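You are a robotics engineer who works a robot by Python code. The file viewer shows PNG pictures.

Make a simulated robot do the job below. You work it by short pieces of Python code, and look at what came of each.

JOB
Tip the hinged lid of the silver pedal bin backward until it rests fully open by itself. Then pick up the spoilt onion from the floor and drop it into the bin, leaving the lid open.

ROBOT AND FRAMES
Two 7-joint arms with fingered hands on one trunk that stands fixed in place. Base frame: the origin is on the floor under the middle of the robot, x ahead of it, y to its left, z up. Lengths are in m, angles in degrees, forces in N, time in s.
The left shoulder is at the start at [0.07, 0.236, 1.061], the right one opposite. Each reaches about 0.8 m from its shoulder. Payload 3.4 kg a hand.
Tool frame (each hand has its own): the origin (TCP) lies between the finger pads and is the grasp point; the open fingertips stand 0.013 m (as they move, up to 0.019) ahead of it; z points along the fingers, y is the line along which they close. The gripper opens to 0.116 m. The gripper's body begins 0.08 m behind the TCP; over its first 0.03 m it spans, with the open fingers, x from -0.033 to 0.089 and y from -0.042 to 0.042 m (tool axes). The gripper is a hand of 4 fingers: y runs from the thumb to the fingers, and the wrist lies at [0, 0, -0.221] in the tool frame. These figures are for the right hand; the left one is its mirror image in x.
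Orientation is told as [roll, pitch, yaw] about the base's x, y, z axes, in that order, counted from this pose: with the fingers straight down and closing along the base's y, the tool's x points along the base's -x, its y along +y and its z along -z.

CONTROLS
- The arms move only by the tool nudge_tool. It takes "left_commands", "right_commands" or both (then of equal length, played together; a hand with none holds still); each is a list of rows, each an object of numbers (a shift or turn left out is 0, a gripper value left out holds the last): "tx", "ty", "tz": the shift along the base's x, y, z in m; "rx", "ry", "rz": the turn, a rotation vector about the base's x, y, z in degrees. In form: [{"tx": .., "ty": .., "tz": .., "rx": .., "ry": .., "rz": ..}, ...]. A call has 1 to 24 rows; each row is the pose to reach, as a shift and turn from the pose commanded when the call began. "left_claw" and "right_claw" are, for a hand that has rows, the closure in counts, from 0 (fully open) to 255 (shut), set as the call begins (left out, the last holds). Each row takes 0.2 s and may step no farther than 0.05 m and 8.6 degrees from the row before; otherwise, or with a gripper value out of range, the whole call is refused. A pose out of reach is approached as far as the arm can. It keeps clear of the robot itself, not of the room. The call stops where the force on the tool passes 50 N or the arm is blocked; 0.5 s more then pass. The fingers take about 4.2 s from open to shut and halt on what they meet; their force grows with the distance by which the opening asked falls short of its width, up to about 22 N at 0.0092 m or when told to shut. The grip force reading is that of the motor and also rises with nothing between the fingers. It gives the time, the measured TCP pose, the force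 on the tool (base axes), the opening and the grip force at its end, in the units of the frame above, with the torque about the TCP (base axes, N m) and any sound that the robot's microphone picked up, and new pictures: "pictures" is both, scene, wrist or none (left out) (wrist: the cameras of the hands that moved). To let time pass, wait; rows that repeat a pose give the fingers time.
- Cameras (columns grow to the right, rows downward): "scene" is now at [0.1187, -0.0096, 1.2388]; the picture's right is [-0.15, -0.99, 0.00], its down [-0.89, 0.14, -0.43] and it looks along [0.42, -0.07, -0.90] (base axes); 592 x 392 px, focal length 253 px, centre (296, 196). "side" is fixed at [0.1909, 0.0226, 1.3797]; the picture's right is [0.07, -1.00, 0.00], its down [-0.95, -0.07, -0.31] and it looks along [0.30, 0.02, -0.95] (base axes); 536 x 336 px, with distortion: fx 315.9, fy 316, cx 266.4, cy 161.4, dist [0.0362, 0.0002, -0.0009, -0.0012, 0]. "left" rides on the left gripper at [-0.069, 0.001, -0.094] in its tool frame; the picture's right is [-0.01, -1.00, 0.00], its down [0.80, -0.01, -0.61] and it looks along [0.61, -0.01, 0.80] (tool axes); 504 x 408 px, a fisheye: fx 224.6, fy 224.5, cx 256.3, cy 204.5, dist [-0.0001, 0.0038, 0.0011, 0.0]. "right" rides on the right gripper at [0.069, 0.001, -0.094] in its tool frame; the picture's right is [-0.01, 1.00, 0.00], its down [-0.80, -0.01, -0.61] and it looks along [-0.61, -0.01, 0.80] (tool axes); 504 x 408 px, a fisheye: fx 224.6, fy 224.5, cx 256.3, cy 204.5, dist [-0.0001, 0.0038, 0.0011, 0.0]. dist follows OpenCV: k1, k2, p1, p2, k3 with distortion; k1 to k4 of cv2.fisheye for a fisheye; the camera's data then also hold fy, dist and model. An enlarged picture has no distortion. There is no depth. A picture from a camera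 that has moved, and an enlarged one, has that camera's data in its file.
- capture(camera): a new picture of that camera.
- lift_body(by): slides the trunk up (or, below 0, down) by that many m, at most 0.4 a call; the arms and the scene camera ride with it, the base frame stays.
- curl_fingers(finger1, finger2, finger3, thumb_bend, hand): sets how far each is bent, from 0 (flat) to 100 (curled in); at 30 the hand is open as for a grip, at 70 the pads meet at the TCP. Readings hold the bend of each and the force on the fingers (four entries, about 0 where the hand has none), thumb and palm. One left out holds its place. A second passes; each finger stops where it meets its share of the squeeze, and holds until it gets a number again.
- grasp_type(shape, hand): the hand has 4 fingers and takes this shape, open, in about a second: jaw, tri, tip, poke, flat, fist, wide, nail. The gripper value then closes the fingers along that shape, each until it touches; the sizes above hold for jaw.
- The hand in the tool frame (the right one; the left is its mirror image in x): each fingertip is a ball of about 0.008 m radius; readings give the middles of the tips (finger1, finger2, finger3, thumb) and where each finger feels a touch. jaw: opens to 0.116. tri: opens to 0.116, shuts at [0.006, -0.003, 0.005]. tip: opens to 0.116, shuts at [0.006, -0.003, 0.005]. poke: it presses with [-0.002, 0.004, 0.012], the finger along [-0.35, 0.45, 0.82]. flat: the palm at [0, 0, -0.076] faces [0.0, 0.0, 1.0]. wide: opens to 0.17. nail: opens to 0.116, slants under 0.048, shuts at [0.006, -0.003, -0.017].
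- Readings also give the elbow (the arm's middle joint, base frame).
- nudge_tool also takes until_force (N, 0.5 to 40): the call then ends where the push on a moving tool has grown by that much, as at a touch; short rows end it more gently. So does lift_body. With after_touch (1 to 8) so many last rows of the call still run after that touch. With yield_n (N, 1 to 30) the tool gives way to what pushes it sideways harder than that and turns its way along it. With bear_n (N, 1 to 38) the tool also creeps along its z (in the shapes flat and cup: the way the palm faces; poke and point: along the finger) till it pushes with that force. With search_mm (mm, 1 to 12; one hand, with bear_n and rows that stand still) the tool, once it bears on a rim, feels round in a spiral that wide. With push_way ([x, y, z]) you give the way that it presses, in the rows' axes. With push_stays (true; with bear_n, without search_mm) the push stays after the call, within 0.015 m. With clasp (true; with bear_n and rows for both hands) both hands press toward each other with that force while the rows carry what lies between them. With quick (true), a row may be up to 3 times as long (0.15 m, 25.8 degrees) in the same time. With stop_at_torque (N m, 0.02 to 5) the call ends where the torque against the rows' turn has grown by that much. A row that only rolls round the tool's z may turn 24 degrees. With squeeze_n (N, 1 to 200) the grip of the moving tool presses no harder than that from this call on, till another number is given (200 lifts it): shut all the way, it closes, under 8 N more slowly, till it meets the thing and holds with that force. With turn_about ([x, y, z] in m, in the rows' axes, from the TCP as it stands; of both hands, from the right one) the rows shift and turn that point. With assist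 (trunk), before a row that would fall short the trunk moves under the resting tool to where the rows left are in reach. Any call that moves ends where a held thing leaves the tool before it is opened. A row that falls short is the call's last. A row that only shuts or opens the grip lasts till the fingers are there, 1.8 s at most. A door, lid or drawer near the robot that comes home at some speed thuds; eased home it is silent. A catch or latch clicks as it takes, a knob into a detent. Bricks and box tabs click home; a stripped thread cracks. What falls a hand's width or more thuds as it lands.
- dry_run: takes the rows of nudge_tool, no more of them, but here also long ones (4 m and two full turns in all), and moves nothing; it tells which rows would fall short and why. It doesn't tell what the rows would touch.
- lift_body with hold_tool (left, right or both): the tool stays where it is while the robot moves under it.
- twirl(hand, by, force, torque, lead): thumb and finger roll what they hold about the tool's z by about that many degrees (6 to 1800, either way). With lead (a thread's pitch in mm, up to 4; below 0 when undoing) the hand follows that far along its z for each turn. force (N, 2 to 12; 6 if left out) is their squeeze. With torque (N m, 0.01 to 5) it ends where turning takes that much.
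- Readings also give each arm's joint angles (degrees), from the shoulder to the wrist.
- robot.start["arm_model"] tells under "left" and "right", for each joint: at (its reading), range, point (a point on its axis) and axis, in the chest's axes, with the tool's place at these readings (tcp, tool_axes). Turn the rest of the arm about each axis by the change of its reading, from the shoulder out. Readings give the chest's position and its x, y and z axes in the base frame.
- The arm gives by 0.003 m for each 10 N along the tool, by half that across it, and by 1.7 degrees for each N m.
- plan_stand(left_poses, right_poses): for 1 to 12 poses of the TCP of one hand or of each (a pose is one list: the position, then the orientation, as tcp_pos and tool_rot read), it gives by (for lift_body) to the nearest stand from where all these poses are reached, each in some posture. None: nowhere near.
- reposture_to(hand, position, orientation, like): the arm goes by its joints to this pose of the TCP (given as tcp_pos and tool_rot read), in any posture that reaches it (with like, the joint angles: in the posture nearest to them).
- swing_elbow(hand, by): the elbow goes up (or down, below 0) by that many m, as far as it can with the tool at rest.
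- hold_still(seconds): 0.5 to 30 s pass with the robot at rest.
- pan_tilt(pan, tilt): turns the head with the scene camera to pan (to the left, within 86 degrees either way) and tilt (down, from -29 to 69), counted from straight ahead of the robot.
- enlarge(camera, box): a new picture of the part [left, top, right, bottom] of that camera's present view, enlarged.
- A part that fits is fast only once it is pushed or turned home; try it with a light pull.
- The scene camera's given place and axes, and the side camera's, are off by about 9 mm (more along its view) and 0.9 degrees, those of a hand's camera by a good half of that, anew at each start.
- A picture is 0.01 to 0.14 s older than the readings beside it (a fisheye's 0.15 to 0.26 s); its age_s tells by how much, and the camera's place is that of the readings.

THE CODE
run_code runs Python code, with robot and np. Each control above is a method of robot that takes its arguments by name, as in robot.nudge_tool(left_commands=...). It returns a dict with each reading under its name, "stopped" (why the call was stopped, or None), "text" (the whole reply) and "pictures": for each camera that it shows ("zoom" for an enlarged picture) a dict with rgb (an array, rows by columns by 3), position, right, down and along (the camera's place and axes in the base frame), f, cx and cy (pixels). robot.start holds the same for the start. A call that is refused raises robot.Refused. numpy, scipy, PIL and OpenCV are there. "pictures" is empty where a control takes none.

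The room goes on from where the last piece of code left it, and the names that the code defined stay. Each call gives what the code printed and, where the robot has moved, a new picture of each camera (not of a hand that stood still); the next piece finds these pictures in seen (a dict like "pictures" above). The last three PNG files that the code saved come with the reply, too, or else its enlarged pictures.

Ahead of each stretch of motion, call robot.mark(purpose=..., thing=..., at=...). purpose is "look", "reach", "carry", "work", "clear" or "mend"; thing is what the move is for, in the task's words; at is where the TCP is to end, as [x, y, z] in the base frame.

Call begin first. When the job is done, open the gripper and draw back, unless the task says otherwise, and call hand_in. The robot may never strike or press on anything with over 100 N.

Request:
begin()

```text
The code runs in /workdir/runs/start0.
time: 0.0
left_tcp_pos: [0.4164, 0.2863, 0.7386]
left_tool_rot: [0.0, 0.1, 0.0]
left_ft_force: [0.0, -0.5, -0.5]
left_ft_torque: [-0.01, 0.03, -0.02]
left_opening: 0.1159
left_grasp_force: 0.0
left_shape: jaw
left_bend: [30.0, 30.0, 30.0, 30.0]
left_finger forces: [0.0, 0.1, 0.0, 0.1, 0.0, 0.0]
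left_fingertips: [[-0.0183, 0.0659, 0.0045], [0.0193, 0.0656, 0.0051], [0.0191, -0.0656, 0.0049], [-0.019, -0.0665, 0.0046]]
left_joint angles: [14.1, 36.4, -12.1, 114.2, 42.7, -115.2, 116.1]
left_elbow: [0.1507, 0.3946, 0.848]
right_tcp_pos: [0.4176, -0.1246, 0.742]
right_tool_rot: [0.0, -0.1, 0.0]
right_ft_force: [0.6, 0.3, -0.6]
right_ft_torque: [-0.01, 0.02, 0.03]
right_opening: 0.1159
right_grasp_force: 0.1
right_shape: jaw
right_bend: [30.0, 30.0, 30.0, 30.0]
right_finger forces: [0.0, 0.0, 0.0, 0.0, 0.0, 0.0]
right_fingertips: [[0.0193, 0.0655, 0.0049], [-0.0195, 0.0661, 0.0046], [-0.0194, -0.0655, 0.0049], [0.0188, -0.0656, 0.0051]]
right_joint angles: [31.8, 25.2, -41.1, 110.9, 43.0, -115.0, -38.7]
right_elbow: [0.2221, -0.333, 0.8539]
trunk travel left (down, up): [-0.567, 0.373]
chest position: [0.0027, -0.0005, 1.0604]
chest axes: [[1.0, 0.0, -0.0023], [0.0, 1.0, -0.0005], [0.0023, 0.0005, 1.0]]
head pan, tilt: [-8.8, 64.6]
at 0 s; pictures: scene, right, left, side
```

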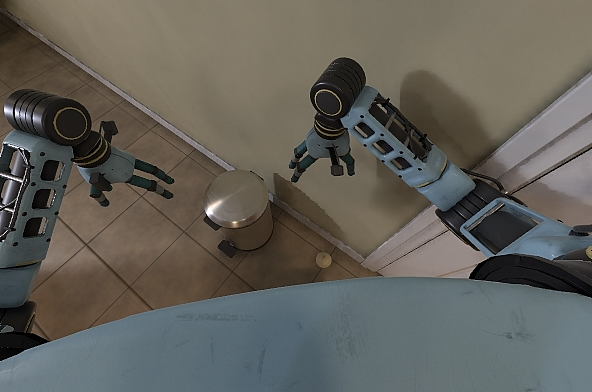

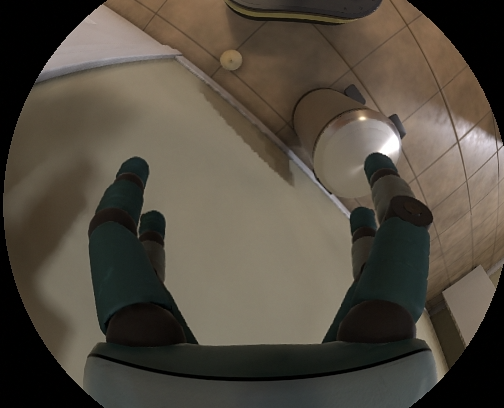

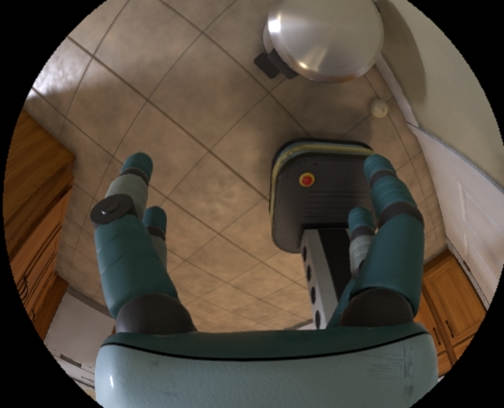

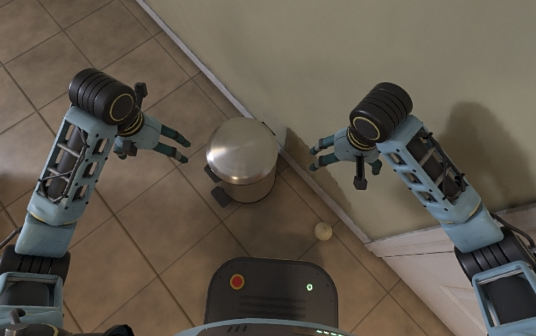

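```python
from PIL import Image
print(robot.start.keys())
for k,p in robot.start['pictures'].items():
    print(k,{a:(b if a!='rgb' else b.shape) for a,b in p.items()})
print(robot.start['arm_model'])
z1=robot.enlarge(camera='side',box=[185,100,305,220])
z2=robot.enlarge(camera='scene',box=[185,155,295,265])
z3=robot.enlarge(camera='left',box=[240,0,400,130])
for z in (z1,z2,z3):
    p=z['pictures']['zoom'];print({a:(b if a!='rgb' else b.shape) for a,b in p.items()})
```

```text
dict_keys(['stopped', 'text', 'time', 'left_tcp_pos', 'left_tool_rot', 'left_ft_force', 'left_ft_torque', 'left_opening', 'left_grasp_force', 'left_shape', 'left_bend', 'left_finger forces', 'left_fingertips', 'left_joint angles', 'left_elbow', 'right_tcp_pos', 'right_tool_rot', 'right_ft_force', 'right_ft_torque', 'right_opening', 'right_grasp_force', 'right_shape', 'right_bend', 'right_finger forces', 'right_fingertips', 'right_joint angles', 'right_elbow', 'trunk travel left (down, up)', 'chest position', 'chest axes', 'head pan, tilt', 'pictures', 'arm_model'])
scene {'position': array([ 0.1187, -0.0096,  1.2388]), 'right': array([-1.531e-01, -9.882e-01,  8.000e-04]), 'down': array([-0.8934,  0.1381, -0.4276]), 'along': array([ 0.4224, -0.0662, -0.904 ]), 'f': 252.6, 'cx': 296.0, 'cy': 196.0, 'age_s': 0.039, 'rgb': (392, 592, 3)}
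right {'position': array([ 0.3486, -0.1268,  0.8372]), 'right': array([8.2e-03, 1.0e+00, 9.0e-04]), 'down': array([ 0.7953, -0.007 ,  0.6061]), 'along': array([ 0.6061, -0.0042, -0.7954]), 'f': 224.6, 'cx': 256.3, 'cy': 204.5, 'fy': 224.5, 'dist': array([-0.0001,  0.0038,  0.0011,  0.    ]), 'model': 'fisheye', 'age_s': 0.191, 'rgb': (408, 504, 3)}
left {'position': array([0.4859, 0.2873, 0.8338]), 'right': array([ 8.3e-03, -1.0e+00, -4.0e-04]), 'down': array([-0.7947, -0.0068,  0.607 ]), 'along': array([-0.6069, -0.0047, -0.7947]), 'f': 224.6, 'cx': 256.3, 'cy': 204.5, 'fy': 224.5, 'dist': array([-0.0001,  0.0038,  0.0011,  0.    ]), 'model': 'fisheye', 'age_s': 0.236, 'rgb': (408, 504, 3)}
side {'position': array([0.1909, 0.0226, 1.3797]), 'right': array([ 0.0709, -0.9975,  0.    ]), 'down': array([-0.9499, -0.0675, -0.3052]), 'along': array([ 0.3044,  0.0216, -0.9523]), 'f': 315.9, 'cx': 266.4, 'cy': 161.4, 'fy': 316.0, 'dist': array([ 0.0362,  0.0002, -0.0009, -0.0012,  0.    ]), 'model': 'radial', 'age_s': 0.031, 'rgb': (336, 536, 3)}
{'left': {'at': [14.08, 36.4, -12.14, 114.23, 42.72, -115.21, 116.09], 'range': [[-66.0, 170.0], [-23.0, 147.0], [-147.0, 147.0], [2.0, 144.0], [-164.0, 164.0], [-115.0, 115.0], [-172.0, 172.0]], 'point': [[0.0676, 0.1687, 0.0003], [0.0676, 0.2356, 0.0004], [0.0838, 0.2843, -0.0636], [0.1497, 0.3931, -0.2096], [0.2451, 0.368, -0.1869], [0.4125, 0.2858, -0.0985], [0.4127, 0.2859, -0.1535]], 'axis': [[0.0, -1.0, -0.0005], [0.9694, -0.0001, 0.2454], [-0.1976, -0.5938, 0.78], [-0.0615, -0.7866, -0.6144], [-0.8111, 0.3981, -0.4286], [-0.4398, -0.8981, -0.002], [-0.0034, -0.0005, 1.0]], 'slides': [False, False, False, False, False, False, False], 'tcp': [0.4133, 0.2859, -0.3199], 'tool_axes': [[-1.0, 0.0, -0.0034], [0.0, 1.0, 0.0005], [0.0034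, 0.0005, -1.0]]}, 'right': {'at': [31.8, 25.16, -41.12, 110.89, 42.99, -114.99, -38.67], 'range': [[-66.0, 170.0], [-23.0, 147.0], [-147.0, 147.0], [2.0, 144.0], [-164.0, 164.0], [-115.0, 115.0], [-172.0, 172.0]], 'point': [[0.0676, -0.1697, 0.0002], [0.0676, -0.2366, 0.0001], [0.1069, -0.2715, -0.0629], [0.2211, -0.3357, -0.2054], [0.2968, -0.2723, -0.1831], [0.4134, -0.1263, -0.0954], [0.4136, -0.1263, -0.1504]], 'axis': [[0.0, -1.0, -0.0005], [-0.8487, 0.0003, -0.529], [0.4788, -0.4248, -0.7683], [0.3887, -0.6821, 0.6194], [0.5647, 0.7075, 0.4248], [0.7808, -0.6248, 0.0028], [0.0037, 0.0003, -1.0]], 'slides': [False, False, False, False, False, False, False], 'tcp': [0.4142, -0.1262, -0.3168], 'tool_axes': [[-1.0, -0.0001, -0.0037], [-0.0001, 1.0, 0.0003], [0.0037, 0.0003, -1.0]]}}
{'position': array([0.1909, 0.0226, 1.3797]), 'right': array([ 0.0709, -0.9975,  0.    ]), 'down': array([-0.9499, -0.0675, -0.3052]), 'along': array([ 0.3044,  0.0216, -0.9523]), 'f': 875.1, 'cx': 326.8, 'cy': 169.6, 'age_s': 0.031, 'rgb': (332, 536, 3)}
{'position': array([ 0.1187, -0.0096,  1.2388]), 'right': array([-1.531e-01, -9.882e-01,  8.000e-04]), 'down': array([-0.8934,  0.1381, -0.4276]), 'along': array([ 0.4224, -0.0662, -0.904 ]), 'f': 900.3, 'cx': 495.6, 'cy': 146.1, 'age_s': 0.039, 'rgb': (392, 592, 3)}
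{'position': array([0.4859, 0.2873, 0.8338]), 'right': array([ 8.3e-03, -1.0e+00, -4.0e-04]), 'down': array([-0.7947, -0.0068,  0.607 ]), 'along': array([-0.6069, -0.0047, -0.7947]), 'f': 393.1, 'cx': 47.3, 'cy': 639.6, 'age_s': 0.236, 'rgb': (504, 504, 3)}
at 0 s; pictures: 002_zoom.png, 003_zoom.png, 004_zoom.png
```

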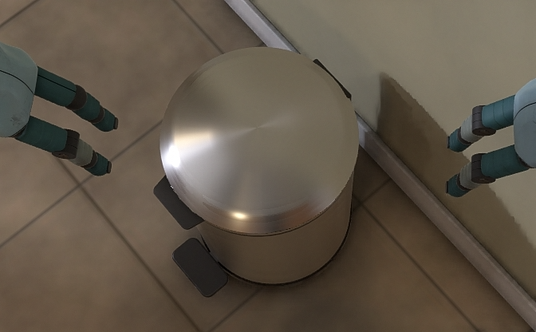

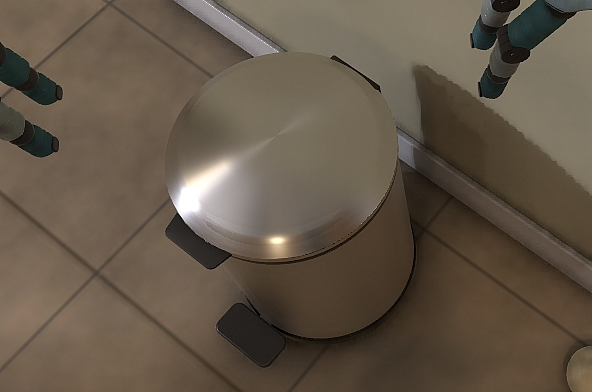

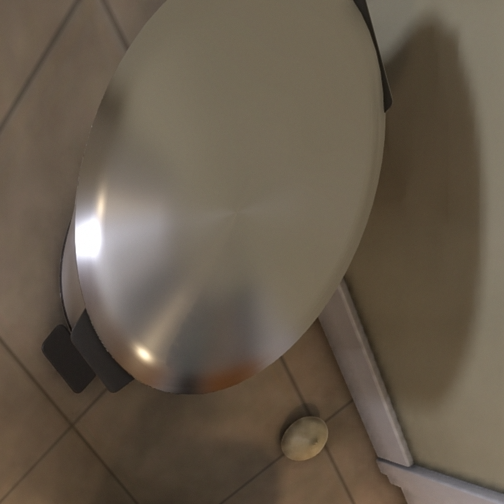

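```python
Z={}
Z['side']=robot.enlarge(camera='side',box=[195,110,295,210])['pictures']['zoom']
Z['scene']=robot.enlarge(camera='scene',box=[190,160,290,260])['pictures']['zoom']
Z['right']=robot.enlarge(camera='right',box=[285,75,415,205])['pictures']['zoom']
Z['left']=z3['pictures']['zoom']
for k in ('side','scene','right'):
    p=Z[k]
    im=Image.fromarray(p['rgb']); im=im.resize((im.width*2,im.height*2),Image.LANCZOS); im.save(f'z_{k}.png')
    print({a:(b if a!='rgb' else b.shape) for a,b in p.items()})
```

```text
{'position': array([0.1909, 0.0226, 1.3797]), 'right': array([ 0.0709, -0.9975,  0.    ]), 'down': array([-0.9499, -0.0675, -0.3052]), 'along': array([ 0.3044,  0.0216, -0.9523]), 'f': 1050.2, 'cx': 338.6, 'cy': 170.4, 'age_s': 0.031, 'rgb': (332, 536, 3)}
{'position': array([ 0.1187, -0.0096,  1.2388]), 'right': array([-1.531e-01, -9.882e-01,  8.000e-04]), 'down': array([-0.8934,  0.1381, -0.4276]), 'along': array([ 0.4224, -0.0662, -0.904 ]), 'f': 990.3, 'cx': 515.5, 'cy': 141.1, 'age_s': 0.039, 'rgb': (392, 592, 3)}
{'position': array([ 0.3486, -0.1268,  0.8372]), 'right': array([8.2e-03, 1.0e+00, 9.0e-04]), 'down': array([ 0.7953, -0.007 ,  0.6061]), 'along': array([ 0.6061, -0.0042, -0.7954]), 'f': 581.7, 'cx': -74.9, 'cy': 487.2, 'age_s': 0.191, 'rgb': (504, 504, 3)}
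at 0 s; pictures: z_side.png, z_scene.png, z_right.png
```

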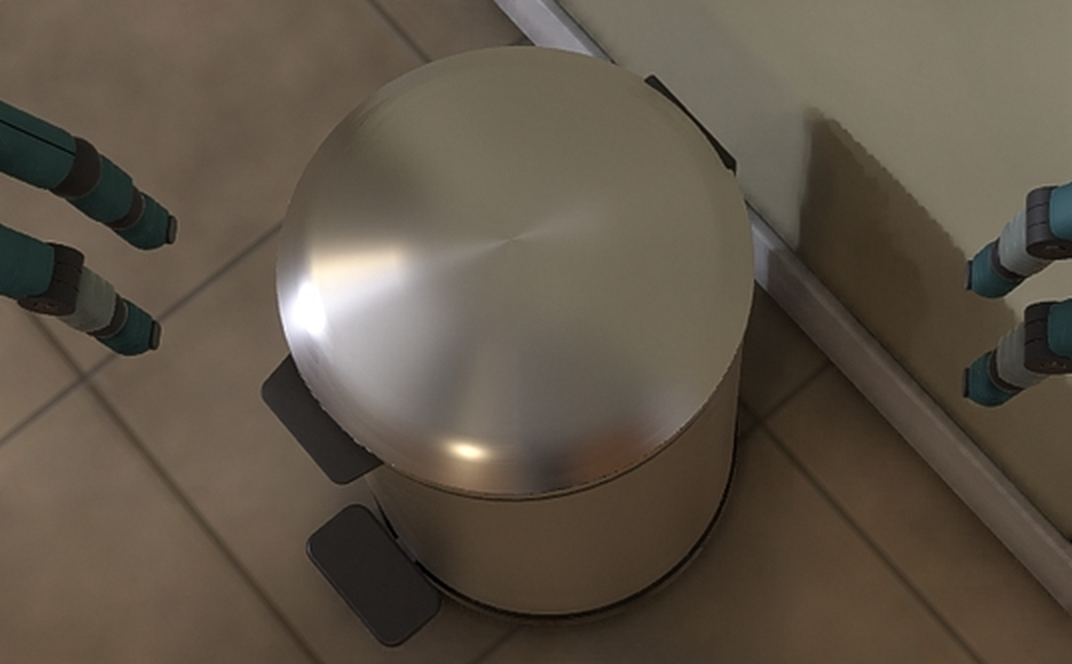

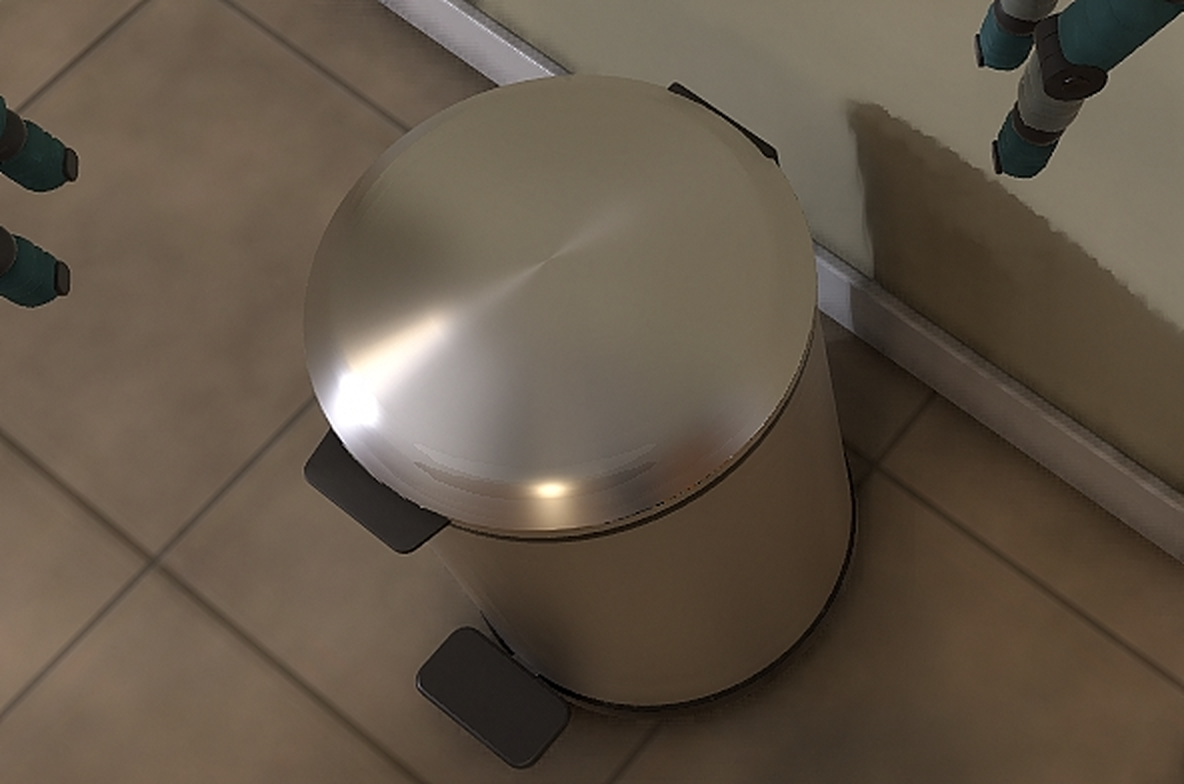

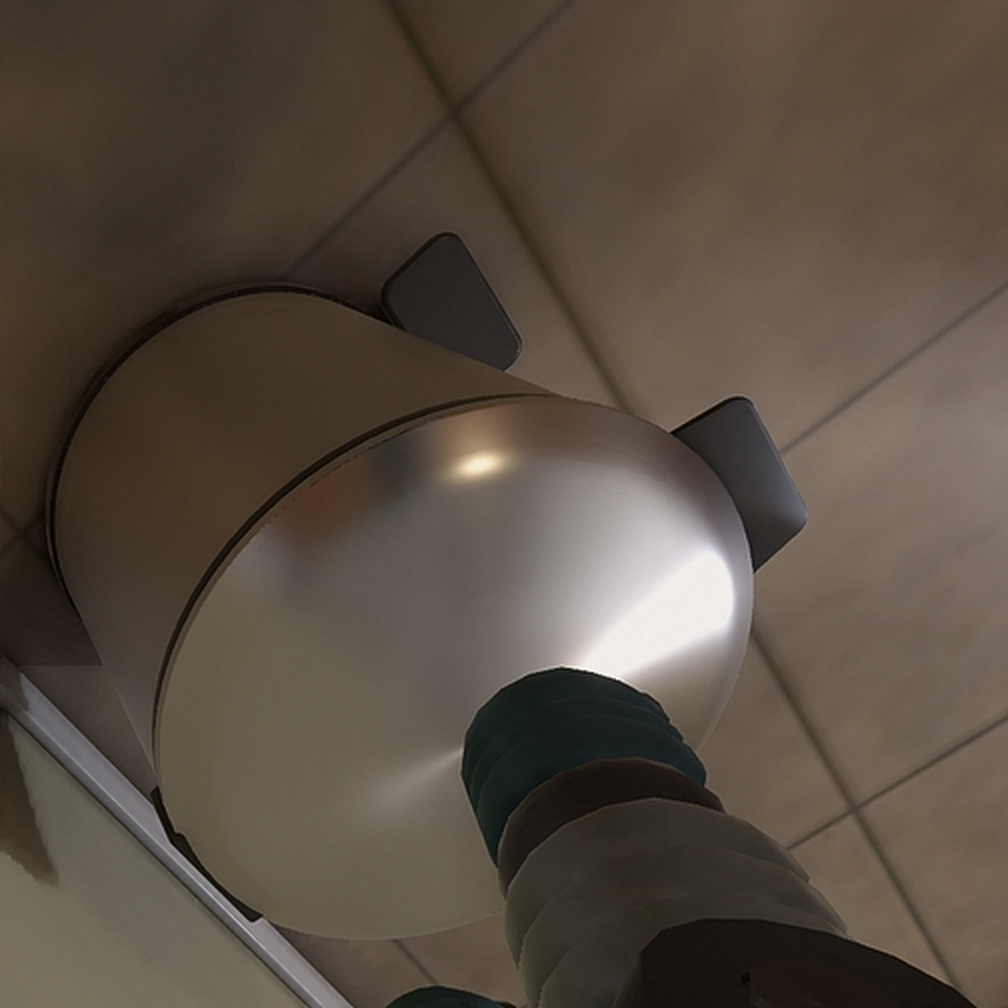

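```python
import cv2
def ray(p,u,v):
    m=p.get('model')
    K=np.array([[p['f'],0,p['cx']],[0,p.get('fy',p['f']),p['cy']],[0,0,1.]])
    if m=='fisheye':
        x,y=cv2.fisheye.undistortPoints(np.array([[[u,v]]],float),K,np.array(p['dist']))[0,0]
    elif m=='radial':
        x,y=cv2.undistortPoints(np.array([[[u,v]]],float),K,np.array(p['dist']))[0,0]
    else:
        x,y=(u-p['cx'])/p['f'],(v-p['cy'])/p['f']
    d=x*np.array(p['right'])+y*np.array(p['down'])+np.array(p['along'])
    return np.array(p['position']),d/np.linalg.norm(d)
def proj(p,X):
    d=np.array(X)-p['position']; c=np.array([d@p['right'],d@p['down'],d@p['along']])
    m=p.get('model'); x,y=c[0]/c[2],c[1]/c[2]
    if m=='fisheye':
        r=np.hypot(c[0],c[1]); th=np.arctan2(r,c[2]); k=p['dist']
        td=th*(1+k[0]*th**2+k[1]*th**4+k[2]*th**6+k[3]*th**8); x,y=c[0]/r*td,c[1]/r*td
    elif m=='radial':
        k1,k2,p1,p2,k3=p['dist']; r2=x*x+y*y; s=1+k1*r2+k2*r2**2+k3*r2**3
        x,y=x*s+2*p1*x*y+p2*(r2+2*x*x), y*s+p1*(r2+2*y*y)+2*p2*x*y
    return np.array([p['f']*x+p['cx'],p.get('fy',p['f'])*y+p['cy']])
def tri(rs):
    A=np.zeros((3,3));b=np.zeros(3)
    for o,d in rs:
        M=np.eye(3)-np.outer(d,d);A+=M;b+=M@o
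    X=np.linalg.solve(A,b)
    return X.round(4),[round(float(np.linalg.norm(np.cross(X-o,d))),4) for o,d in rs]
def onz(r,z):
    o,d=r;return (o+d*(z-o[2])/d[2]).round(4)
S=robot.start['pictures']
obs={'tabA':dict(side=(257,390),scene=(300,471),right=(812,522),left=(138,672)),
'tabB':dict(side=(340,489),scene=(405,558),right=(745,392),left=(222,790)),
'lidc':dict(side=(512,239),scene=(545,262),left=(470,426)),
'H1':dict(side=(652,74),scene=(675,82),right=(253,921)),
'H2':dict(side=(737,162),scene=(777,152),right=(152,793),left=(782,212)),
'pedA':dict(side=(302,547),scene=(411,682),right=(527,352),left=(80,696)),
'pedB':dict(side=(390,651),scene=(522,773),right=(452,226),left=(156,792)),
}
for k,o in obs.items():
    print(k,tri([ray(Z[c],u/2,v/2) for c,(u,v) in o.items()]))
print('onion',tri([ray(S['side'],323,232),ray(S['scene'],323.5,260),ray(S['right'],231,60),ray(S['left'],379,109)]))
ZO={}
ZO['side']=robot.enlarge(camera='side',box=[283,192,383,292])['pictures']['zoom']
ZO['scene']=robot.enlarge(camera='scene',box=[290,225,370,295])['pictures']['zoom']
ZO['right']=robot.enlarge(camera='right',box=[170,10,280,120])['pictures']['zoom']
for k in ('side','scene','right'):
    p=ZO[k]
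    im=Image.fromarray(p['rgb']); im=im.resize((im.width*2,im.height*2),Image.LANCZOS); im.save(f'z_{k}.png')
```

```text
tabA (array([0.4873, 0.2684, 0.3484]), [0.0122, 0.0149, 0.0064, 0.0025])
tabB (array([0.4388, 0.2212, 0.3444]), [0.0125, 0.0149, 0.0067, 0.0019])
lidc (array([0.5598, 0.1432, 0.3916]), [0.0125, 0.0116, 0.0049])
H1 (array([0.6711, 0.0767, 0.3606]), [0.0094, 0.0132, 0.0099])
H2 (array([0.6281, 0.0264, 0.3387]), [0.0053, 0.0173, 0.011, 0.0058])
pedA (array([0.4745, 0.3024, 0.0215]), [0.0151, 0.0203, 0.0107, 0.0028])
pedB (array([0.4081, 0.236 , 0.0223]), [0.0136, 0.0212, 0.0106, 0.0034])
onion (array([ 0.3403, -0.2013,  0.005 ]), [0.0108, 0.0224, 0.0173, 0.0034])
at 0 s; pictures: z_side.png, z_scene.png, z_right.png
```

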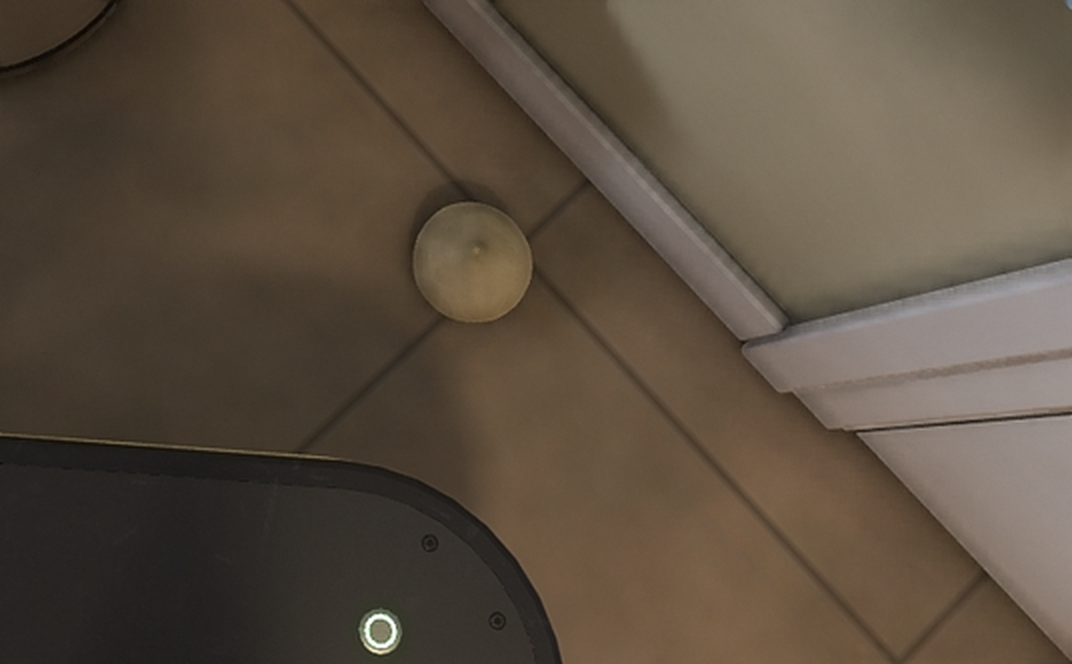

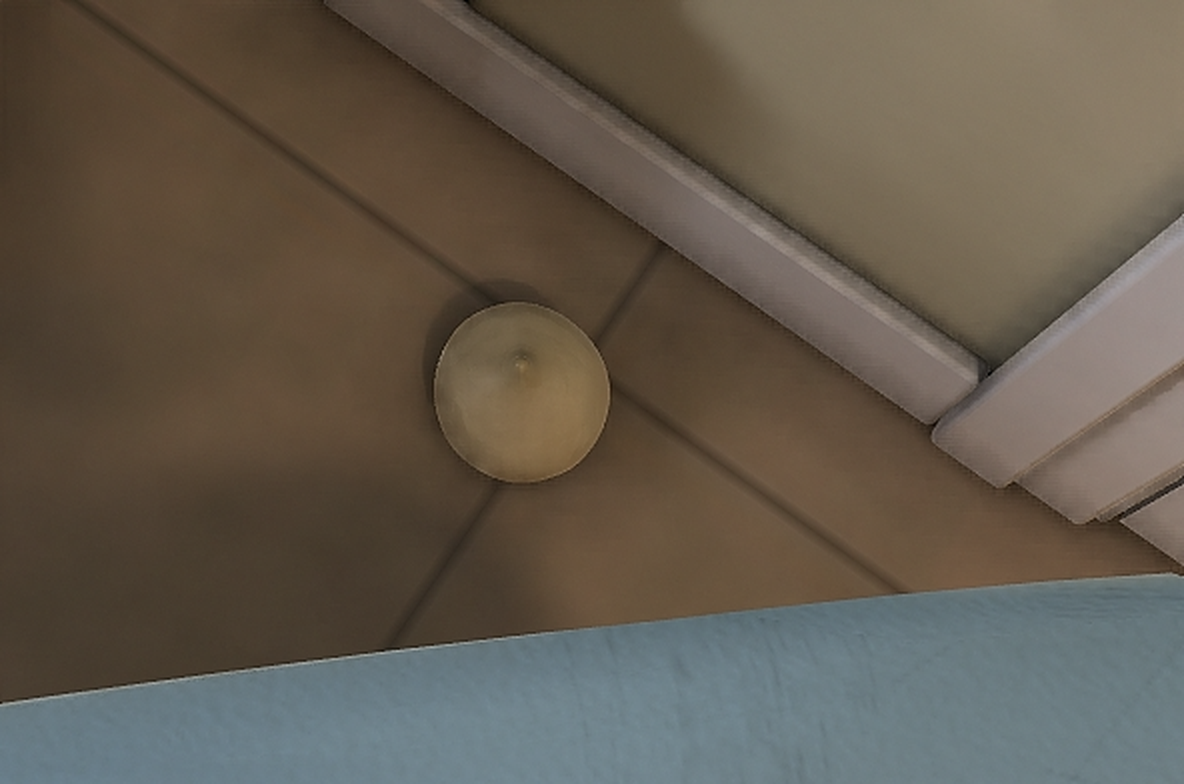

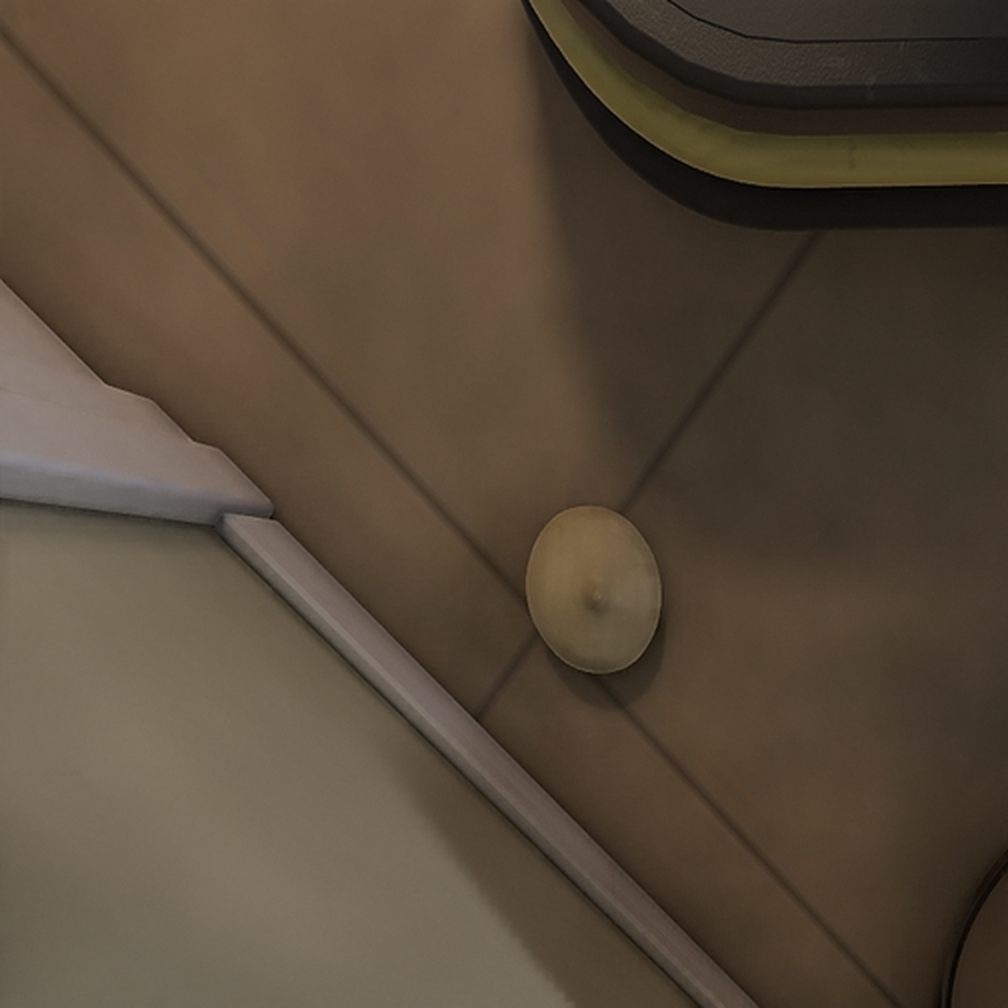

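```python
from scipy.optimize import least_squares
from scipy.spatial.transform import Rotation as R
OB=[] # (point, cam, pic, u, v)
def add(name,D,sc=2,**kw):
    for c,(u,v) in kw.items(): OB.append((name,c,D[c],(u+.5)/sc-.5,(v+.5)/sc-.5))
for k,o in obs.items(): add(k,Z,**o)
add('T1',Z,side=(85,380),scene=(152,562),right=(853,808))
add('T2',Z,side=(757,425),scene=(872,467),right=(15,535))
add('T3',Z,right=(453,113),left=(148,850)); 
add('T4',Z,side=(833,366),scene=(935,395))
add('otip',ZO,side=(478,249),scene=(521,365),right=(596,596))
add('oc',ZO,side=(473,262),scene=(522,392),right=(594,589)); add('oc',Z,left=(609,877))
add('T5',ZO,side=(588,183),scene=(665,244),right=(478,721)); add('T5',Z,left=(707,802))
add('T6',ZO,side=(742,349),scene=(931,437),right=(273,513)); add('T6',Z,left=(753,920))
def adj(p,d):
    Rm=R.from_rotvec(d[3:]).as_matrix(); q=dict(p)
    q['position']=p['position']+d[:3]
    for a in('right','down','along'): q[a]=Rm@p[a]
    return q
def bundle(OB,cams=('side','scene','right','left')):
    names=sorted({o[0] for o in OB})
    X0=np.array([tri([ray(o[2],o[3],o[4]) for o in OB if o[0]==n])[0] for n in names])
    nc=len(cams)
    def res(x):
        D=x[:6*nc].reshape(nc,6);X=x[6*nc:].reshape(-1,3);r=[]
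        for n,c,p,u,v in OB:
            o,d=ray(adj(p,D[cams.index(c)]),u,v); e=X[names.index(n)]-o; e/=np.linalg.norm(e)
            r+=list(np.cross(d,e)/0.0015)
        for i,c in enumerate(cams):
            s=1 if c in('side','scene') else .55
            r+=list(D[i,:3]/(0.006*s))+list(D[i,3:]/(np.radians(.55)*s))
        for i,n in enumerate(names):
            if n[0]=='T': r.append(X[i,2]/0.001)
        return np.array(r)
    s=least_squares(res,np.r_[np.zeros(6*nc),X0.ravel()],loss='soft_l1')
    D=s.x[:6*nc].reshape(nc,6);X=s.x[6*nc:].reshape(-1,3)
    print('cost',s.cost)
    for c,d in zip(cams,D):print(c,d[:3].round(4),np.degrees(d[3:]).round(2))
    for n,x in zip(names,X):print(n,x.round(4))
    return dict(zip(cams,D)),dict(zip(names,X))
CD,P=bundle(OB)
```

```text
cost 273.6486408103561
side [-0.0034  0.0019  0.0039] [ 0.06 -0.63 -0.37]
scene [-0.0047 -0.0017 -0.0026] [-1.27 -0.67  0.04]
right [0.0036 0.0039 0.0005] [ 0.08  0.73 -0.24]
left [-0.0004 -0.0041 -0.0003] [-0.47  0.01  0.34]
H1 [0.6713 0.0697 0.3684]
H2 [0.6302 0.0204 0.3509]
T1 [5.980e-01 4.631e-01 1.000e-04]
T2 [ 5.913e-01 -6.000e-03 -1.000e-04]
T3 [3.578e-01 2.260e-01 2.000e-04]
T4 [ 0.636  -0.0528  0.    ]
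T5 [ 0.4044 -0.2849 -0.    ]
T6 [ 3.050e-01 -3.821e-01 -2.000e-04]
lidc [0.566  0.1348 0.3898]
oc [ 0.3443 -0.2061  0.0237]
otip [ 0.3469 -0.2007  0.0696]
pedA [0.4749 0.2886 0.0451]
pedB [0.4098 0.2236 0.0464]
tabA [0.4883 0.259  0.3592]
tabB [0.4407 0.2128 0.3563]
at 0 s; pictures: none, as the robot has not moved
```

```python
def resid(OB,CD,P):
    for n,c,p,u,v in OB:
        q=adj(p,CD[c]); e=proj(q,P[n])-[u,v]
        print(n,c,(e*2).round(1), round(p['f']))
resid(OB,CD,P)
for c in ZO: print({a:(b if a!='rgb' else b.shape) for a,b in ZO[c].items()})
```

```text
tabA side [ 0.6 -1.1] 1050
tabA scene [-1.1  1.4] 990
tabA right [-0.5  0.7] 582
tabA left [0.  0.2] 393
tabB side [-2.3 -2.5] 1050
tabB scene [-2.7 -0.7] 990
tabB right [-1.3 -1.1] 582
tabB left [0.4 0. ] 393
lidc side [-2.7  1.1] 1050
lidc scene [1.3 0.4] 990
lidc left [ 0.5 -0.7] 393
H1 side [0.1 3.5] 1050
H1 scene [-1.5  1.1] 990
H1 right [-0.5  1.2] 582
H2 side [2.5 5. ] 1050
H2 scene [3.8 5.4] 990
H2 right [ 3.6 38.6] 582
H2 left [-1.7  1.1] 393
pedA side [-0.4  0.9] 1050
pedA scene [-0.8  1.8] 990
pedA right [0.2 0.5] 582
pedA left [ 0.5 -0.7] 393
pedB side [-0.   2.5] 1050
pedB scene [0.6 1.5] 990
pedB right [0.6 1.2] 582
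pedB left [ 0.3 -0.5] 393
T1 side [-2.  -7.8] 1050
T1 scene [-1.3 -7.1] 990
T1 right [-164.9 -272.7] 582
T2 side [ 3.7 -1.4] 1050
T2 scene [ 3.2 -1. ] 990
T2 right [ 4.2 -0.8] 582
T3 right [-3.   1.4] 582
T3 left [-1.1  0.5] 393
T4 side [-1.3 -0.3] 1050
T4 scene [1.3 0.1] 990
otip side [-0.5  1. ] 1055
otip scene [ 0.1 -0.8] 1415
otip right [-0.1  0.2] 582
oc side [0.6 0.9] 1055
oc scene [-0.   0.4] 1415
oc right [0.1 2.1] 582
oc left [-0.4  0.8] 393
T5 side [ 1.2 -2. ] 1055
T5 scene [-3.  -1.5] 1415
T5 right [-0.9 -3.3] 582
T5 left [ 0.1 -0.7] 393
T6 side [ 1.7 -1.2] 1055
T6 scene [ 0.6 -3. ] 1415
T6 right [ 2.6 -5.3] 582
T6 left [ 1.9 -0.9] 393
{'position': array([0.1909, 0.0226, 1.3797]), 'right': array([ 0.0709, -0.9975,  0.    ]), 'down': array([-0.9499, -0.0675, -0.3052]), 'along': array([ 0.3044,  0.0216, -0.9523]), 'f': 1054.6, 'cx': 46.4, 'cy': -101.8, 'age_s': 0.031, 'rgb': (332, 536, 3)}
{'position': array([ 0.1187, -0.0096,  1.2388]), 'right': array([-1.531e-01, -9.882e-01,  8.000e-04]), 'down': array([-0.8934,  0.1381, -0.4276]), 'along': array([ 0.4224, -0.0662, -0.904 ]), 'f': 1414.7, 'cx': 105.6, 'cy': -162.4, 'age_s': 0.039, 'rgb': (392, 592, 3)}
{'position': array([ 0.3486, -0.1268,  0.8372]), 'right': array([8.2e-03, 1.0e+00, 9.0e-04]), 'down': array([ 0.7953, -0.007 ,  0.6061]), 'along': array([ 0.6061, -0.0042, -0.7954]), 'f': 581.7, 'cx': 373.0, 'cy': 734.6, 'age_s': 0.191, 'rgb': (504, 504, 3)}
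at 0 s; pictures: none, as the robot has not moved
```

```python
OB=[o for o in OB if not (o[1]=='right' and o[0] in('T1','H2'))]
CD,P=bundle(OB)
def A(p,c): return adj(p,CD[c])
# lid outline
rim={'side':[(277,270),(300,180),(380,88),(520,45),(620,66),(720,150),(754,260),(735,355),(650,455),(520,494),(400,468),(310,385)],
'scene':[(304,320),(330,220),(410,132),(500,88),(590,74),(700,102),(790,185),(817,280),(790,385),(690,485),(550,530),(450,515),(340,440)]}
for z in (0.355,0.365):
  for c in rim:
    pts=np.array([onz(ray(A(Z[c],c),u/2,v/2),z)[:2] for u,v in rim[c]])
    s=least_squares(lambda x:np.linalg.norm(pts-x[:2],axis=1)-x[2],[.56,.13,.12]);print(z,c,s.x.round(4),np.abs(s.fun).max().round(4))
pts=np.array([onz(ray(A(Z['scene'],'scene'),u/2,v/2),0.0)[:2] for u,v in [(483,615),(560,692),(640,714),(740,690),(820,615),(857,520),(852,470)]])
s=least_squares(lambda x:np.linalg.norm(pts-x[:2],axis=1)-x[2],[.56,.13,.12]);print('base',s.x)
w=P['T4']-P['T5'];w/=np.linalg.norm(w);print('wall dir',w,np.degrees(np.arctan2(w[1],w[0])))
n=np.array([-w[1],w[0],0]);print(n)
for k in P: print(k,'dist from baseboard',((P[k]-P['T5'])@n).round(4),((P[k]-P['T5'])@w).round(4))
print('onion dia',60/1054.6*np.linalg.norm(P['oc']-S['side']['position']), 88/1414.7*np.linalg.norm(P['oc']-S['scene']['position']))
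o1=ray(ZO['side'],413/2,262/2)[1];o2=ray(ZO['side'],533/2,262/2)[1];print(np.arccos(o1@o2)*np.linalg.norm(P['oc']-S['side']['position']))
o1=ray(ZO['right'],526/2,589/2)[1];o2=ray(ZO['right'],662/2,589/2)[1];print(np.arccos(o1@o2)*np.linalg.norm(P['oc']-S['right']['position']))
for u,v in[(0,435),(300,455),(430,490),(520,570),(562,660)]:
    print([onz(ray(A(ZO['side'],'side'),u/2,v/2),z) for z in (0.1,0.2,0.3)])
for u,v in[(1000,225),(780,229),(650,180),(560,80),(1000,184),(1000,85)]:
    print([onz(ray(A(ZO['right'],'right'),u/2,v/2),z) for z in (0.03,0.1,0.2,0.3)])
print('button',tri([ray(A(S['side'],'side'),237,282),ray(A(S['left'],'left'),307,180)]))
```

```text
cost 16.048789701908866
side [0.0007 0.0035 0.0041] [ 0.05 -0.46 -0.14]
scene [-0.0004 -0.0004 -0.0026] [-1.29 -0.48  0.29]
right [ 0.0002  0.0008 -0.0018] [ 0.44  0.49 -0.36]
left [-0.0003 -0.0018  0.0019] [-0.42 -0.05  0.33]
H1 [0.6778 0.0735 0.3575]
H2 [0.6299 0.025  0.3575]
T1 [0.5904 0.4638 0.    ]
T2 [ 5.913e-01 -3.500e-03 -1.000e-04]
T3 [3.586e-01 2.287e-01 2.000e-04]
T4 [ 0.6358 -0.0497  0.    ]
T5 [ 4.050e-01 -2.826e-01  1.000e-04]
T6 [ 3.060e-01 -3.798e-01 -1.000e-04]
lidc [0.5667 0.137  0.39  ]
oc [ 0.345  -0.2039  0.024 ]
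otip [ 0.3468 -0.1979  0.0761]
pedA [0.4756 0.2918 0.0419]
pedB [0.4102 0.2263 0.0435]
tabA [0.489  0.2616 0.3564]
tabB [0.4409 0.2149 0.3536]
0.355 side [0.5672 0.1362 0.1246] 0.0011
0.355 scene [0.5678 0.1363 0.1241] 0.001
0.365 side [0.5635 0.1352 0.1234] 0.001
0.365 scene [0.5627 0.1346 0.1227] 0.001
base [0.57393473 0.13895172 0.12718659]
wall dir [ 7.03814766e-01  7.10383524e-01 -1.50957161e-04] 45.26612916460821
[-0.71038352  0.70381477  0.        ]
H1 dist from baseboard 0.0569 0.4449
H2 dist from baseboard 0.0567 0.3767
T1 dist from baseboard 0.3937 0.6607
T2 dist from baseboard 0.0641 0.3294
T3 dist from baseboard 0.3928 0.3305
T4 dist from baseboard 0.0 0.3278
T5 dist from baseboard 0.0 0.0
T6 dist from baseboard 0.002 -0.1388
lidc dist from baseboard 0.1805 0.4118
oc dist from baseboard 0.098 0.0136
otip dist from baseboard 0.101 0.0191
pedA dist from baseboard 0.3541 0.4577
pedB dist from baseboard 0.3545 0.3652
tabA dist from baseboard 0.3234 0.4456
tabB dist from baseboard 0.3247 0.3786
onion dia 0.07868757733047271 0.07780733334620964
0.07451202514080206
0.0752795577104408
[array([0.2189, 0.0825, 0.1   ]), array([0.2168, 0.0781, 0.2   ]), array([0.2146, 0.0737, 0.3   ])]
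[array([ 0.2197, -0.0923,  0.1   ]), array([ 0.2175, -0.0831,  0.2   ]), array([ 0.2153, -0.0739,  0.3   ])]
[array([ 0.2055, -0.1681,  0.1   ]), array([ 0.2045, -0.1529,  0.2   ]), array([ 0.2034, -0.1378,  0.3   ])]
[array([ 0.1656, -0.2202,  0.1   ]), array([ 0.1676, -0.201 ,  0.2   ]), array([ 0.1696, -0.1818,  0.3   ])]
[array([ 0.1194, -0.2441,  0.1   ]), array([ 0.125 , -0.2231,  0.2   ]), array([ 0.1306, -0.202 ,  0.3   ])]
[array([0.207, 0.005, 0.03 ]), array([ 0.2194, -0.0064,  0.1   ]), array([ 0.237 , -0.0226,  0.2   ]), array([ 0.2546, -0.0389,  0.3   ])]
[array([ 0.207 , -0.1008,  0.03  ]), array([ 0.2193, -0.103 ,  0.1   ]), array([ 0.2369, -0.1061,  0.2   ]), array([ 0.2546, -0.1092,  0.3   ])]
[array([ 0.1901, -0.1623,  0.03  ]), array([ 0.2039, -0.1591,  0.1   ]), array([ 0.2236, -0.1546,  0.2   ]), array([ 0.2433, -0.1501,  0.3   ])]
[array([ 0.1585, -0.2013,  0.03  ]), array([ 0.175 , -0.1948,  0.1   ]), array([ 0.1987, -0.1854,  0.2   ]), array([ 0.2223, -0.1761,  0.3   ])]
[array([0.1935, 0.0034, 0.03  ]), array([ 0.207 , -0.0078,  0.1   ]), array([ 0.2263, -0.0239,  0.2   ]), array([ 0.2456, -0.0399,  0.3   ])]
[array([ 0.1625, -0.0002,  0.03  ]), array([ 0.1787, -0.0111,  0.1   ]), array([ 0.2018, -0.0267,  0.2   ]), array([ 0.225 , -0.0423,  0.3   ])]
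button (array([0.1346, 0.12  , 0.2488]), [0.0009, 0.0009])
at 0 s; pictures: none, as the robot has not moved
```

```python
w=np.array([.7038,.7104,0]);n=np.array([-.7104,.7038,0]);up=np.array([0,0,1.])
R0=np.diag([-1.,1,-1])
def rot_of(rpy): return R.from_euler('xyz',rpy,degrees=True).as_matrix()@R0
def rpy_of(M): return R.from_matrix(M@R0.T).as_euler('xyz',degrees=True)
AM=robot.start['arm_model']
def fk(hand,q,chest):
    m=AM[hand];Rm=np.eye(3);t=np.zeros(3);pts=[];axs=[]
    for i in range(7):
        p=np.array(m['point'][i]);a=np.array(m['axis'][i]);a=a/np.linalg.norm(a)
        pts.append(Rm@p+t+chest);axs.append(Rm@a)
        Ri=R.from_rotvec(a*np.radians(q[i]-m['at'][i])).as_matrix()
        t=t+Rm@(p-Ri@p);Rm=Rm@Ri
    return Rm@np.array(m['tcp'])+t+chest,Rm@np.array(m['tool_axes']).T,np.array(pts),np.array(axs)
def wn(X): X=np.array(X)-P['T5'];return np.array([X@w,X@n,X[2]]).round(4)
def fromwn(a,b,z): return P['T5']*[1,1,0]+a*w+b*n+z*up
def frame(z,y):
    z=z/np.linalg.norm(z);y=y-z*(y@z);y/=np.linalg.norm(y);return np.c_[np.cross(y,z),y,z]
th=np.radians(25)
zl=-n*np.cos(th)-up*np.sin(th)
tab=fromwn(.412,.314,.34);end=fromwn(.412,.04,.59)
for nm,y in(('y up',up),('y down',-up),('y +w',w),('y -w',-w)):
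    M=frame(zl,y);print(nm,rpy_of(M).round(1),'turn',np.degrees(R.from_matrix(M@R0.T).magnitude()).round(0),'cam side',-M[:,0].round(2))
    r=robot.plan_stand(left_poses=[list(tab)+list(rpy_of(M)),list(end)+list(rpy_of(M))],right_poses=[[.345,-.204,.03,0,0,-45]])
    print(r['text'])
r=robot.dry_run(right_commands=[dict(tx=-.07,ty=-.08,tz=-.3,rz=-45)]);print(r)
```

```text
y up [  65.     0.  -134.7] turn 142.0 cam side [-0.7  -0.71 -0.  ]
by: -0.5
y down [-65.   -0.   45.3] turn 78.0 cam side [ 0.7   0.71 -0.  ]
by: -0.5
y +w [ -0.  -65.  -44.7] turn 77.0 cam side [ 0.3  -0.3   0.91]
by: -0.5
y -w [  0.   65.  135.3] turn 143.0 cam side [-0.3   0.3  -0.91]
by: -0.5
{'stopped': None, 'text': 'every row is in reach\nright fingertips at the last pose, as now bent (base frame): [[0.38, -0.146, 0.437], [0.407, -0.173, 0.437], [0.314, -0.266, 0.437], [0.287, -0.239, 0.437]]', 'every row is in reach': '', 'right fingertips at the last pose, as now bent (base frame)': [[0.38, -0.146, 0.437], [0.407, -0.173, 0.437], [0.314, -0.266, 0.437], [0.287, -0.239, 0.437]], 'pictures': {}}
at 0 s; pictures: scene, side
```

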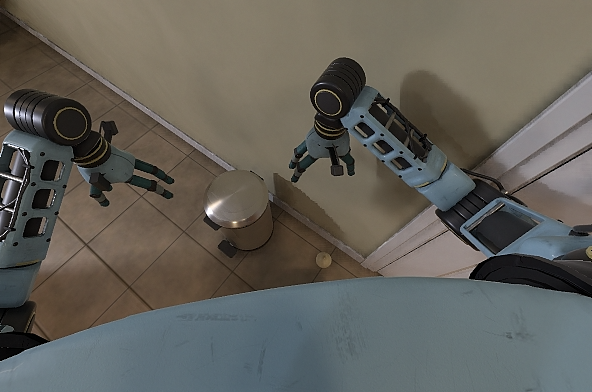

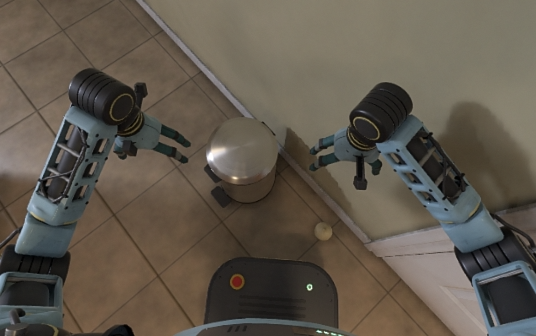

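```python
for nm,y in(('y up',up),('y down',-up),('y +w',w)):
    M=frame(zl,y)
    for p in (tab,end):
        print(nm,p.round(3),robot.plan_stand(left_poses=[list(p)+list(rpy_of(M))])['text'])
for yaw in (-45,-20,0,45):
    print(yaw,robot.plan_stand(right_poses=[[.345,-.204,.03,0,0,yaw]])['text'])
for t in (10,20):
  for nm,ax in (('w',w),('-w',-w),('n',n),('-n',-n)):
    M=R.from_rotvec(ax*np.radians(t)).as_matrix()@rot_of([0,0,-45])
    print(t,nm,M[:,2].round(2),robot.plan_stand(right_poses=[[.345,-.204,.03]+list(rpy_of(M))])['text'])
ch=np.array(robot.start['chest position'])
for h in('left','right'):
    p,M,pts,ax=fk(h,robot.start[h+'_joint angles'],ch);print(h,p,[list(wn(x)) for x in pts])
```

```text
y up [0.472 0.231 0.34 ] by: -0.3
y up [0.667 0.038 0.59 ] by: -0.3
y down [0.472 0.231 0.34 ] by: -0.3
y down [0.667 0.038 0.59 ] by: -0.3
y +w [0.472 0.231 0.34 ] by: -0.3
y +w [0.667 0.038 0.59 ] by: -0.3
-45 by: -0.5
-20 by: -0.5
0 by: -0.5
45 by: -0.5
10 w [-0.12  0.12 -0.98] by: -0.5
10 -w [ 0.12 -0.12 -0.98] by: -0.5
10 n [-0.12 -0.12 -0.98] by: -0.5
10 -n [ 0.12  0.12 -0.98] by: -0.5
20 w [-0.24  0.24 -0.94] by: -0.5
20 -w [ 0.24 -0.24 -0.94] by: -0.5
20 n [-0.24 -0.24 -0.94] by: -0.5
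20 -n [ 0.24  0.24 -0.94] by: -0.5
left [0.41627153 0.28567827 0.74064535] [[np.float64(0.0847), np.float64(0.5551), np.float64(1.0606)], [np.float64(0.1322), np.float64(0.6022), np.float64(1.0607)], [np.float64(0.1782), np.float64(0.6249), np.float64(0.9968)], [np.float64(0.3019), np.float64(0.6546), np.float64(0.8508)], [np.float64(0.3513), np.float64(0.5693), np.float64(0.8735)], [np.float64(0.4109), np.float64(0.3926), np.float64(0.962)], [np.float64(0.4111), np.float64(0.3925), np.float64(0.907)]]
right [ 0.41695634 -0.12703558  0.74364148] [[np.float64(-0.1557), np.float64(0.3169), np.float64(1.0605)], [np.float64(-0.2033), np.float64(0.2698), np.float64(1.0604)], [np.float64(-0.2004), np.float64(0.2173), np.float64(0.9975)], [np.float64(-0.1658), np.float64(0.0909), np.float64(0.855)], [np.float64(-0.0675), np.float64(0.0817), np.float64(0.8773)], [np.float64(0.1183), np.float64(0.1016), np.float64(0.965)], [np.float64(0.1184), np.float64(0.1014), np.float64(0.91)]]
at 0 s; pictures: scene, side
```

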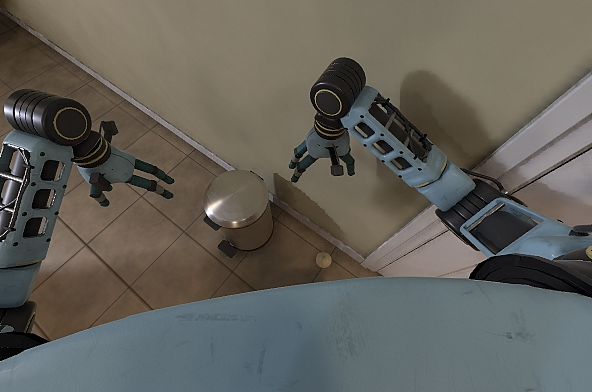

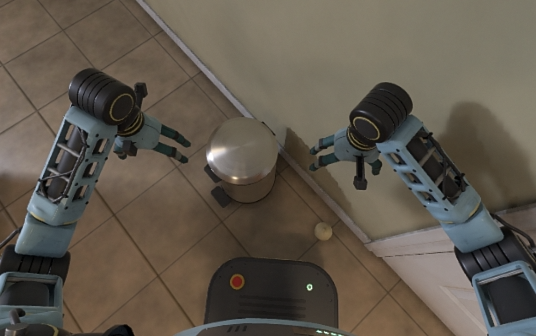

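```python
zf=robot.enlarge(camera='right',box=[40,140,240,360])['pictures']['zoom']
im=Image.fromarray(np.clip(zf['rgb']*1.8,0,255).astype('uint8'));im.resize((im.width*2,im.height*2),Image.LANCZOS).save('f.png')
pr=S['right'];tcp=np.array(robot.start['right_tcp_pos'])
for u,v in[(136,168),(130,182),(114,220),(143,325),(378,166),(385,180),(408,210),(375,322)]:
    o,d=ray(pr,u,v);X=o+d*((tcp[0]-.019-o[0])/d[0]);print((R0.T@(X-tcp)).round(3))
def ik(hand,p,M,q0,chest,wq=0.02):
    lo,hi=np.array(AM[hand]['range']).T
    q0=np.clip(q0,lo+.1,hi-.1)
    def f(q):
        pp,MM,_,_=fk(hand,q,chest);return np.r_[(pp-p)*100,R.from_matrix(MM@M.T).as_rotvec()*20,wq*np.radians(q-q0)]
    s=least_squares(f,q0,bounds=(lo,hi));return s.x,np.linalg.norm(s.fun[:6])
ch2=ch-[0,0,.36]
for pitch in(0,10,20):
  th=np.radians(pitch);M=frame(-n*np.cos(th)-up*np.sin(th),-up);q=np.array(robot.start['left_joint angles'])
  for p in(fromwn(.412,.37,.37),fromwn(.412,.314,.37),fromwn(.412,.24,.56),fromwn(.412,.03,.63)):
    q,e=ik('left',p,M,q,ch2);print(pitch,q.round(0),round(e,3),fk('left',q,ch2)[2][3].round(2))
robot.enlarge(camera='left',box=[380,100,504,300]);
```

```text
[ 0.019 -0.068  0.004]
[ 0.019 -0.064 -0.011]
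[ 0.019 -0.058 -0.039]
[ 0.019 -0.03  -0.078]
[0.019 0.064 0.004]
[ 0.019  0.061 -0.01 ]
[ 0.019  0.06  -0.034]
[ 0.019  0.026 -0.077]
0 [ -7.  -7.  43.  95.  90. -88.  85.] 0.0 [0.06 0.22 0.43]
0 [ -3. -10.  38.  93.  85. -83.  84.] 0.0 [0.08 0.2  0.43]
0 [  8. -15.  28. 119.  66. -82. 119.] 0.0 [0.13 0.18 0.44]
0 [ 35. -23.  13.  88.  44. -62. 122.] 0.0 [0.24 0.14 0.51]
10 [-10.  -5.  40. 103.  82. -85.  93.] 0.0 [0.04 0.23 0.43]
10 [ -6.  -8.  34. 101.  76. -80.  94.] 0.0 [0.07 0.21 0.43]
10 [ 10.  -9.  24. 122.  58. -85. 129.] 0.0 [0.15 0.2  0.44]
10 [ 39. -18.   8.  89.  36. -68. 135.] 0.0 [0.26 0.15 0.52]
20 [-12.  -2.  36. 110.  74. -83. 102.] 0.0 [0.04 0.24 0.43]
20 [ -8.  -5.  29. 108.  67. -79. 104.] 0.0 [0.06 0.23 0.43]
20 [ 14.  -3.  19. 123.  52. -91. 138.] 0.0 [0.16 0.23 0.44]
20 [ 44. -13.   3.  87.  31. -75. 145.] 0.0 [0.28 0.17 0.53]
at 0 s; pictures: f.png
```

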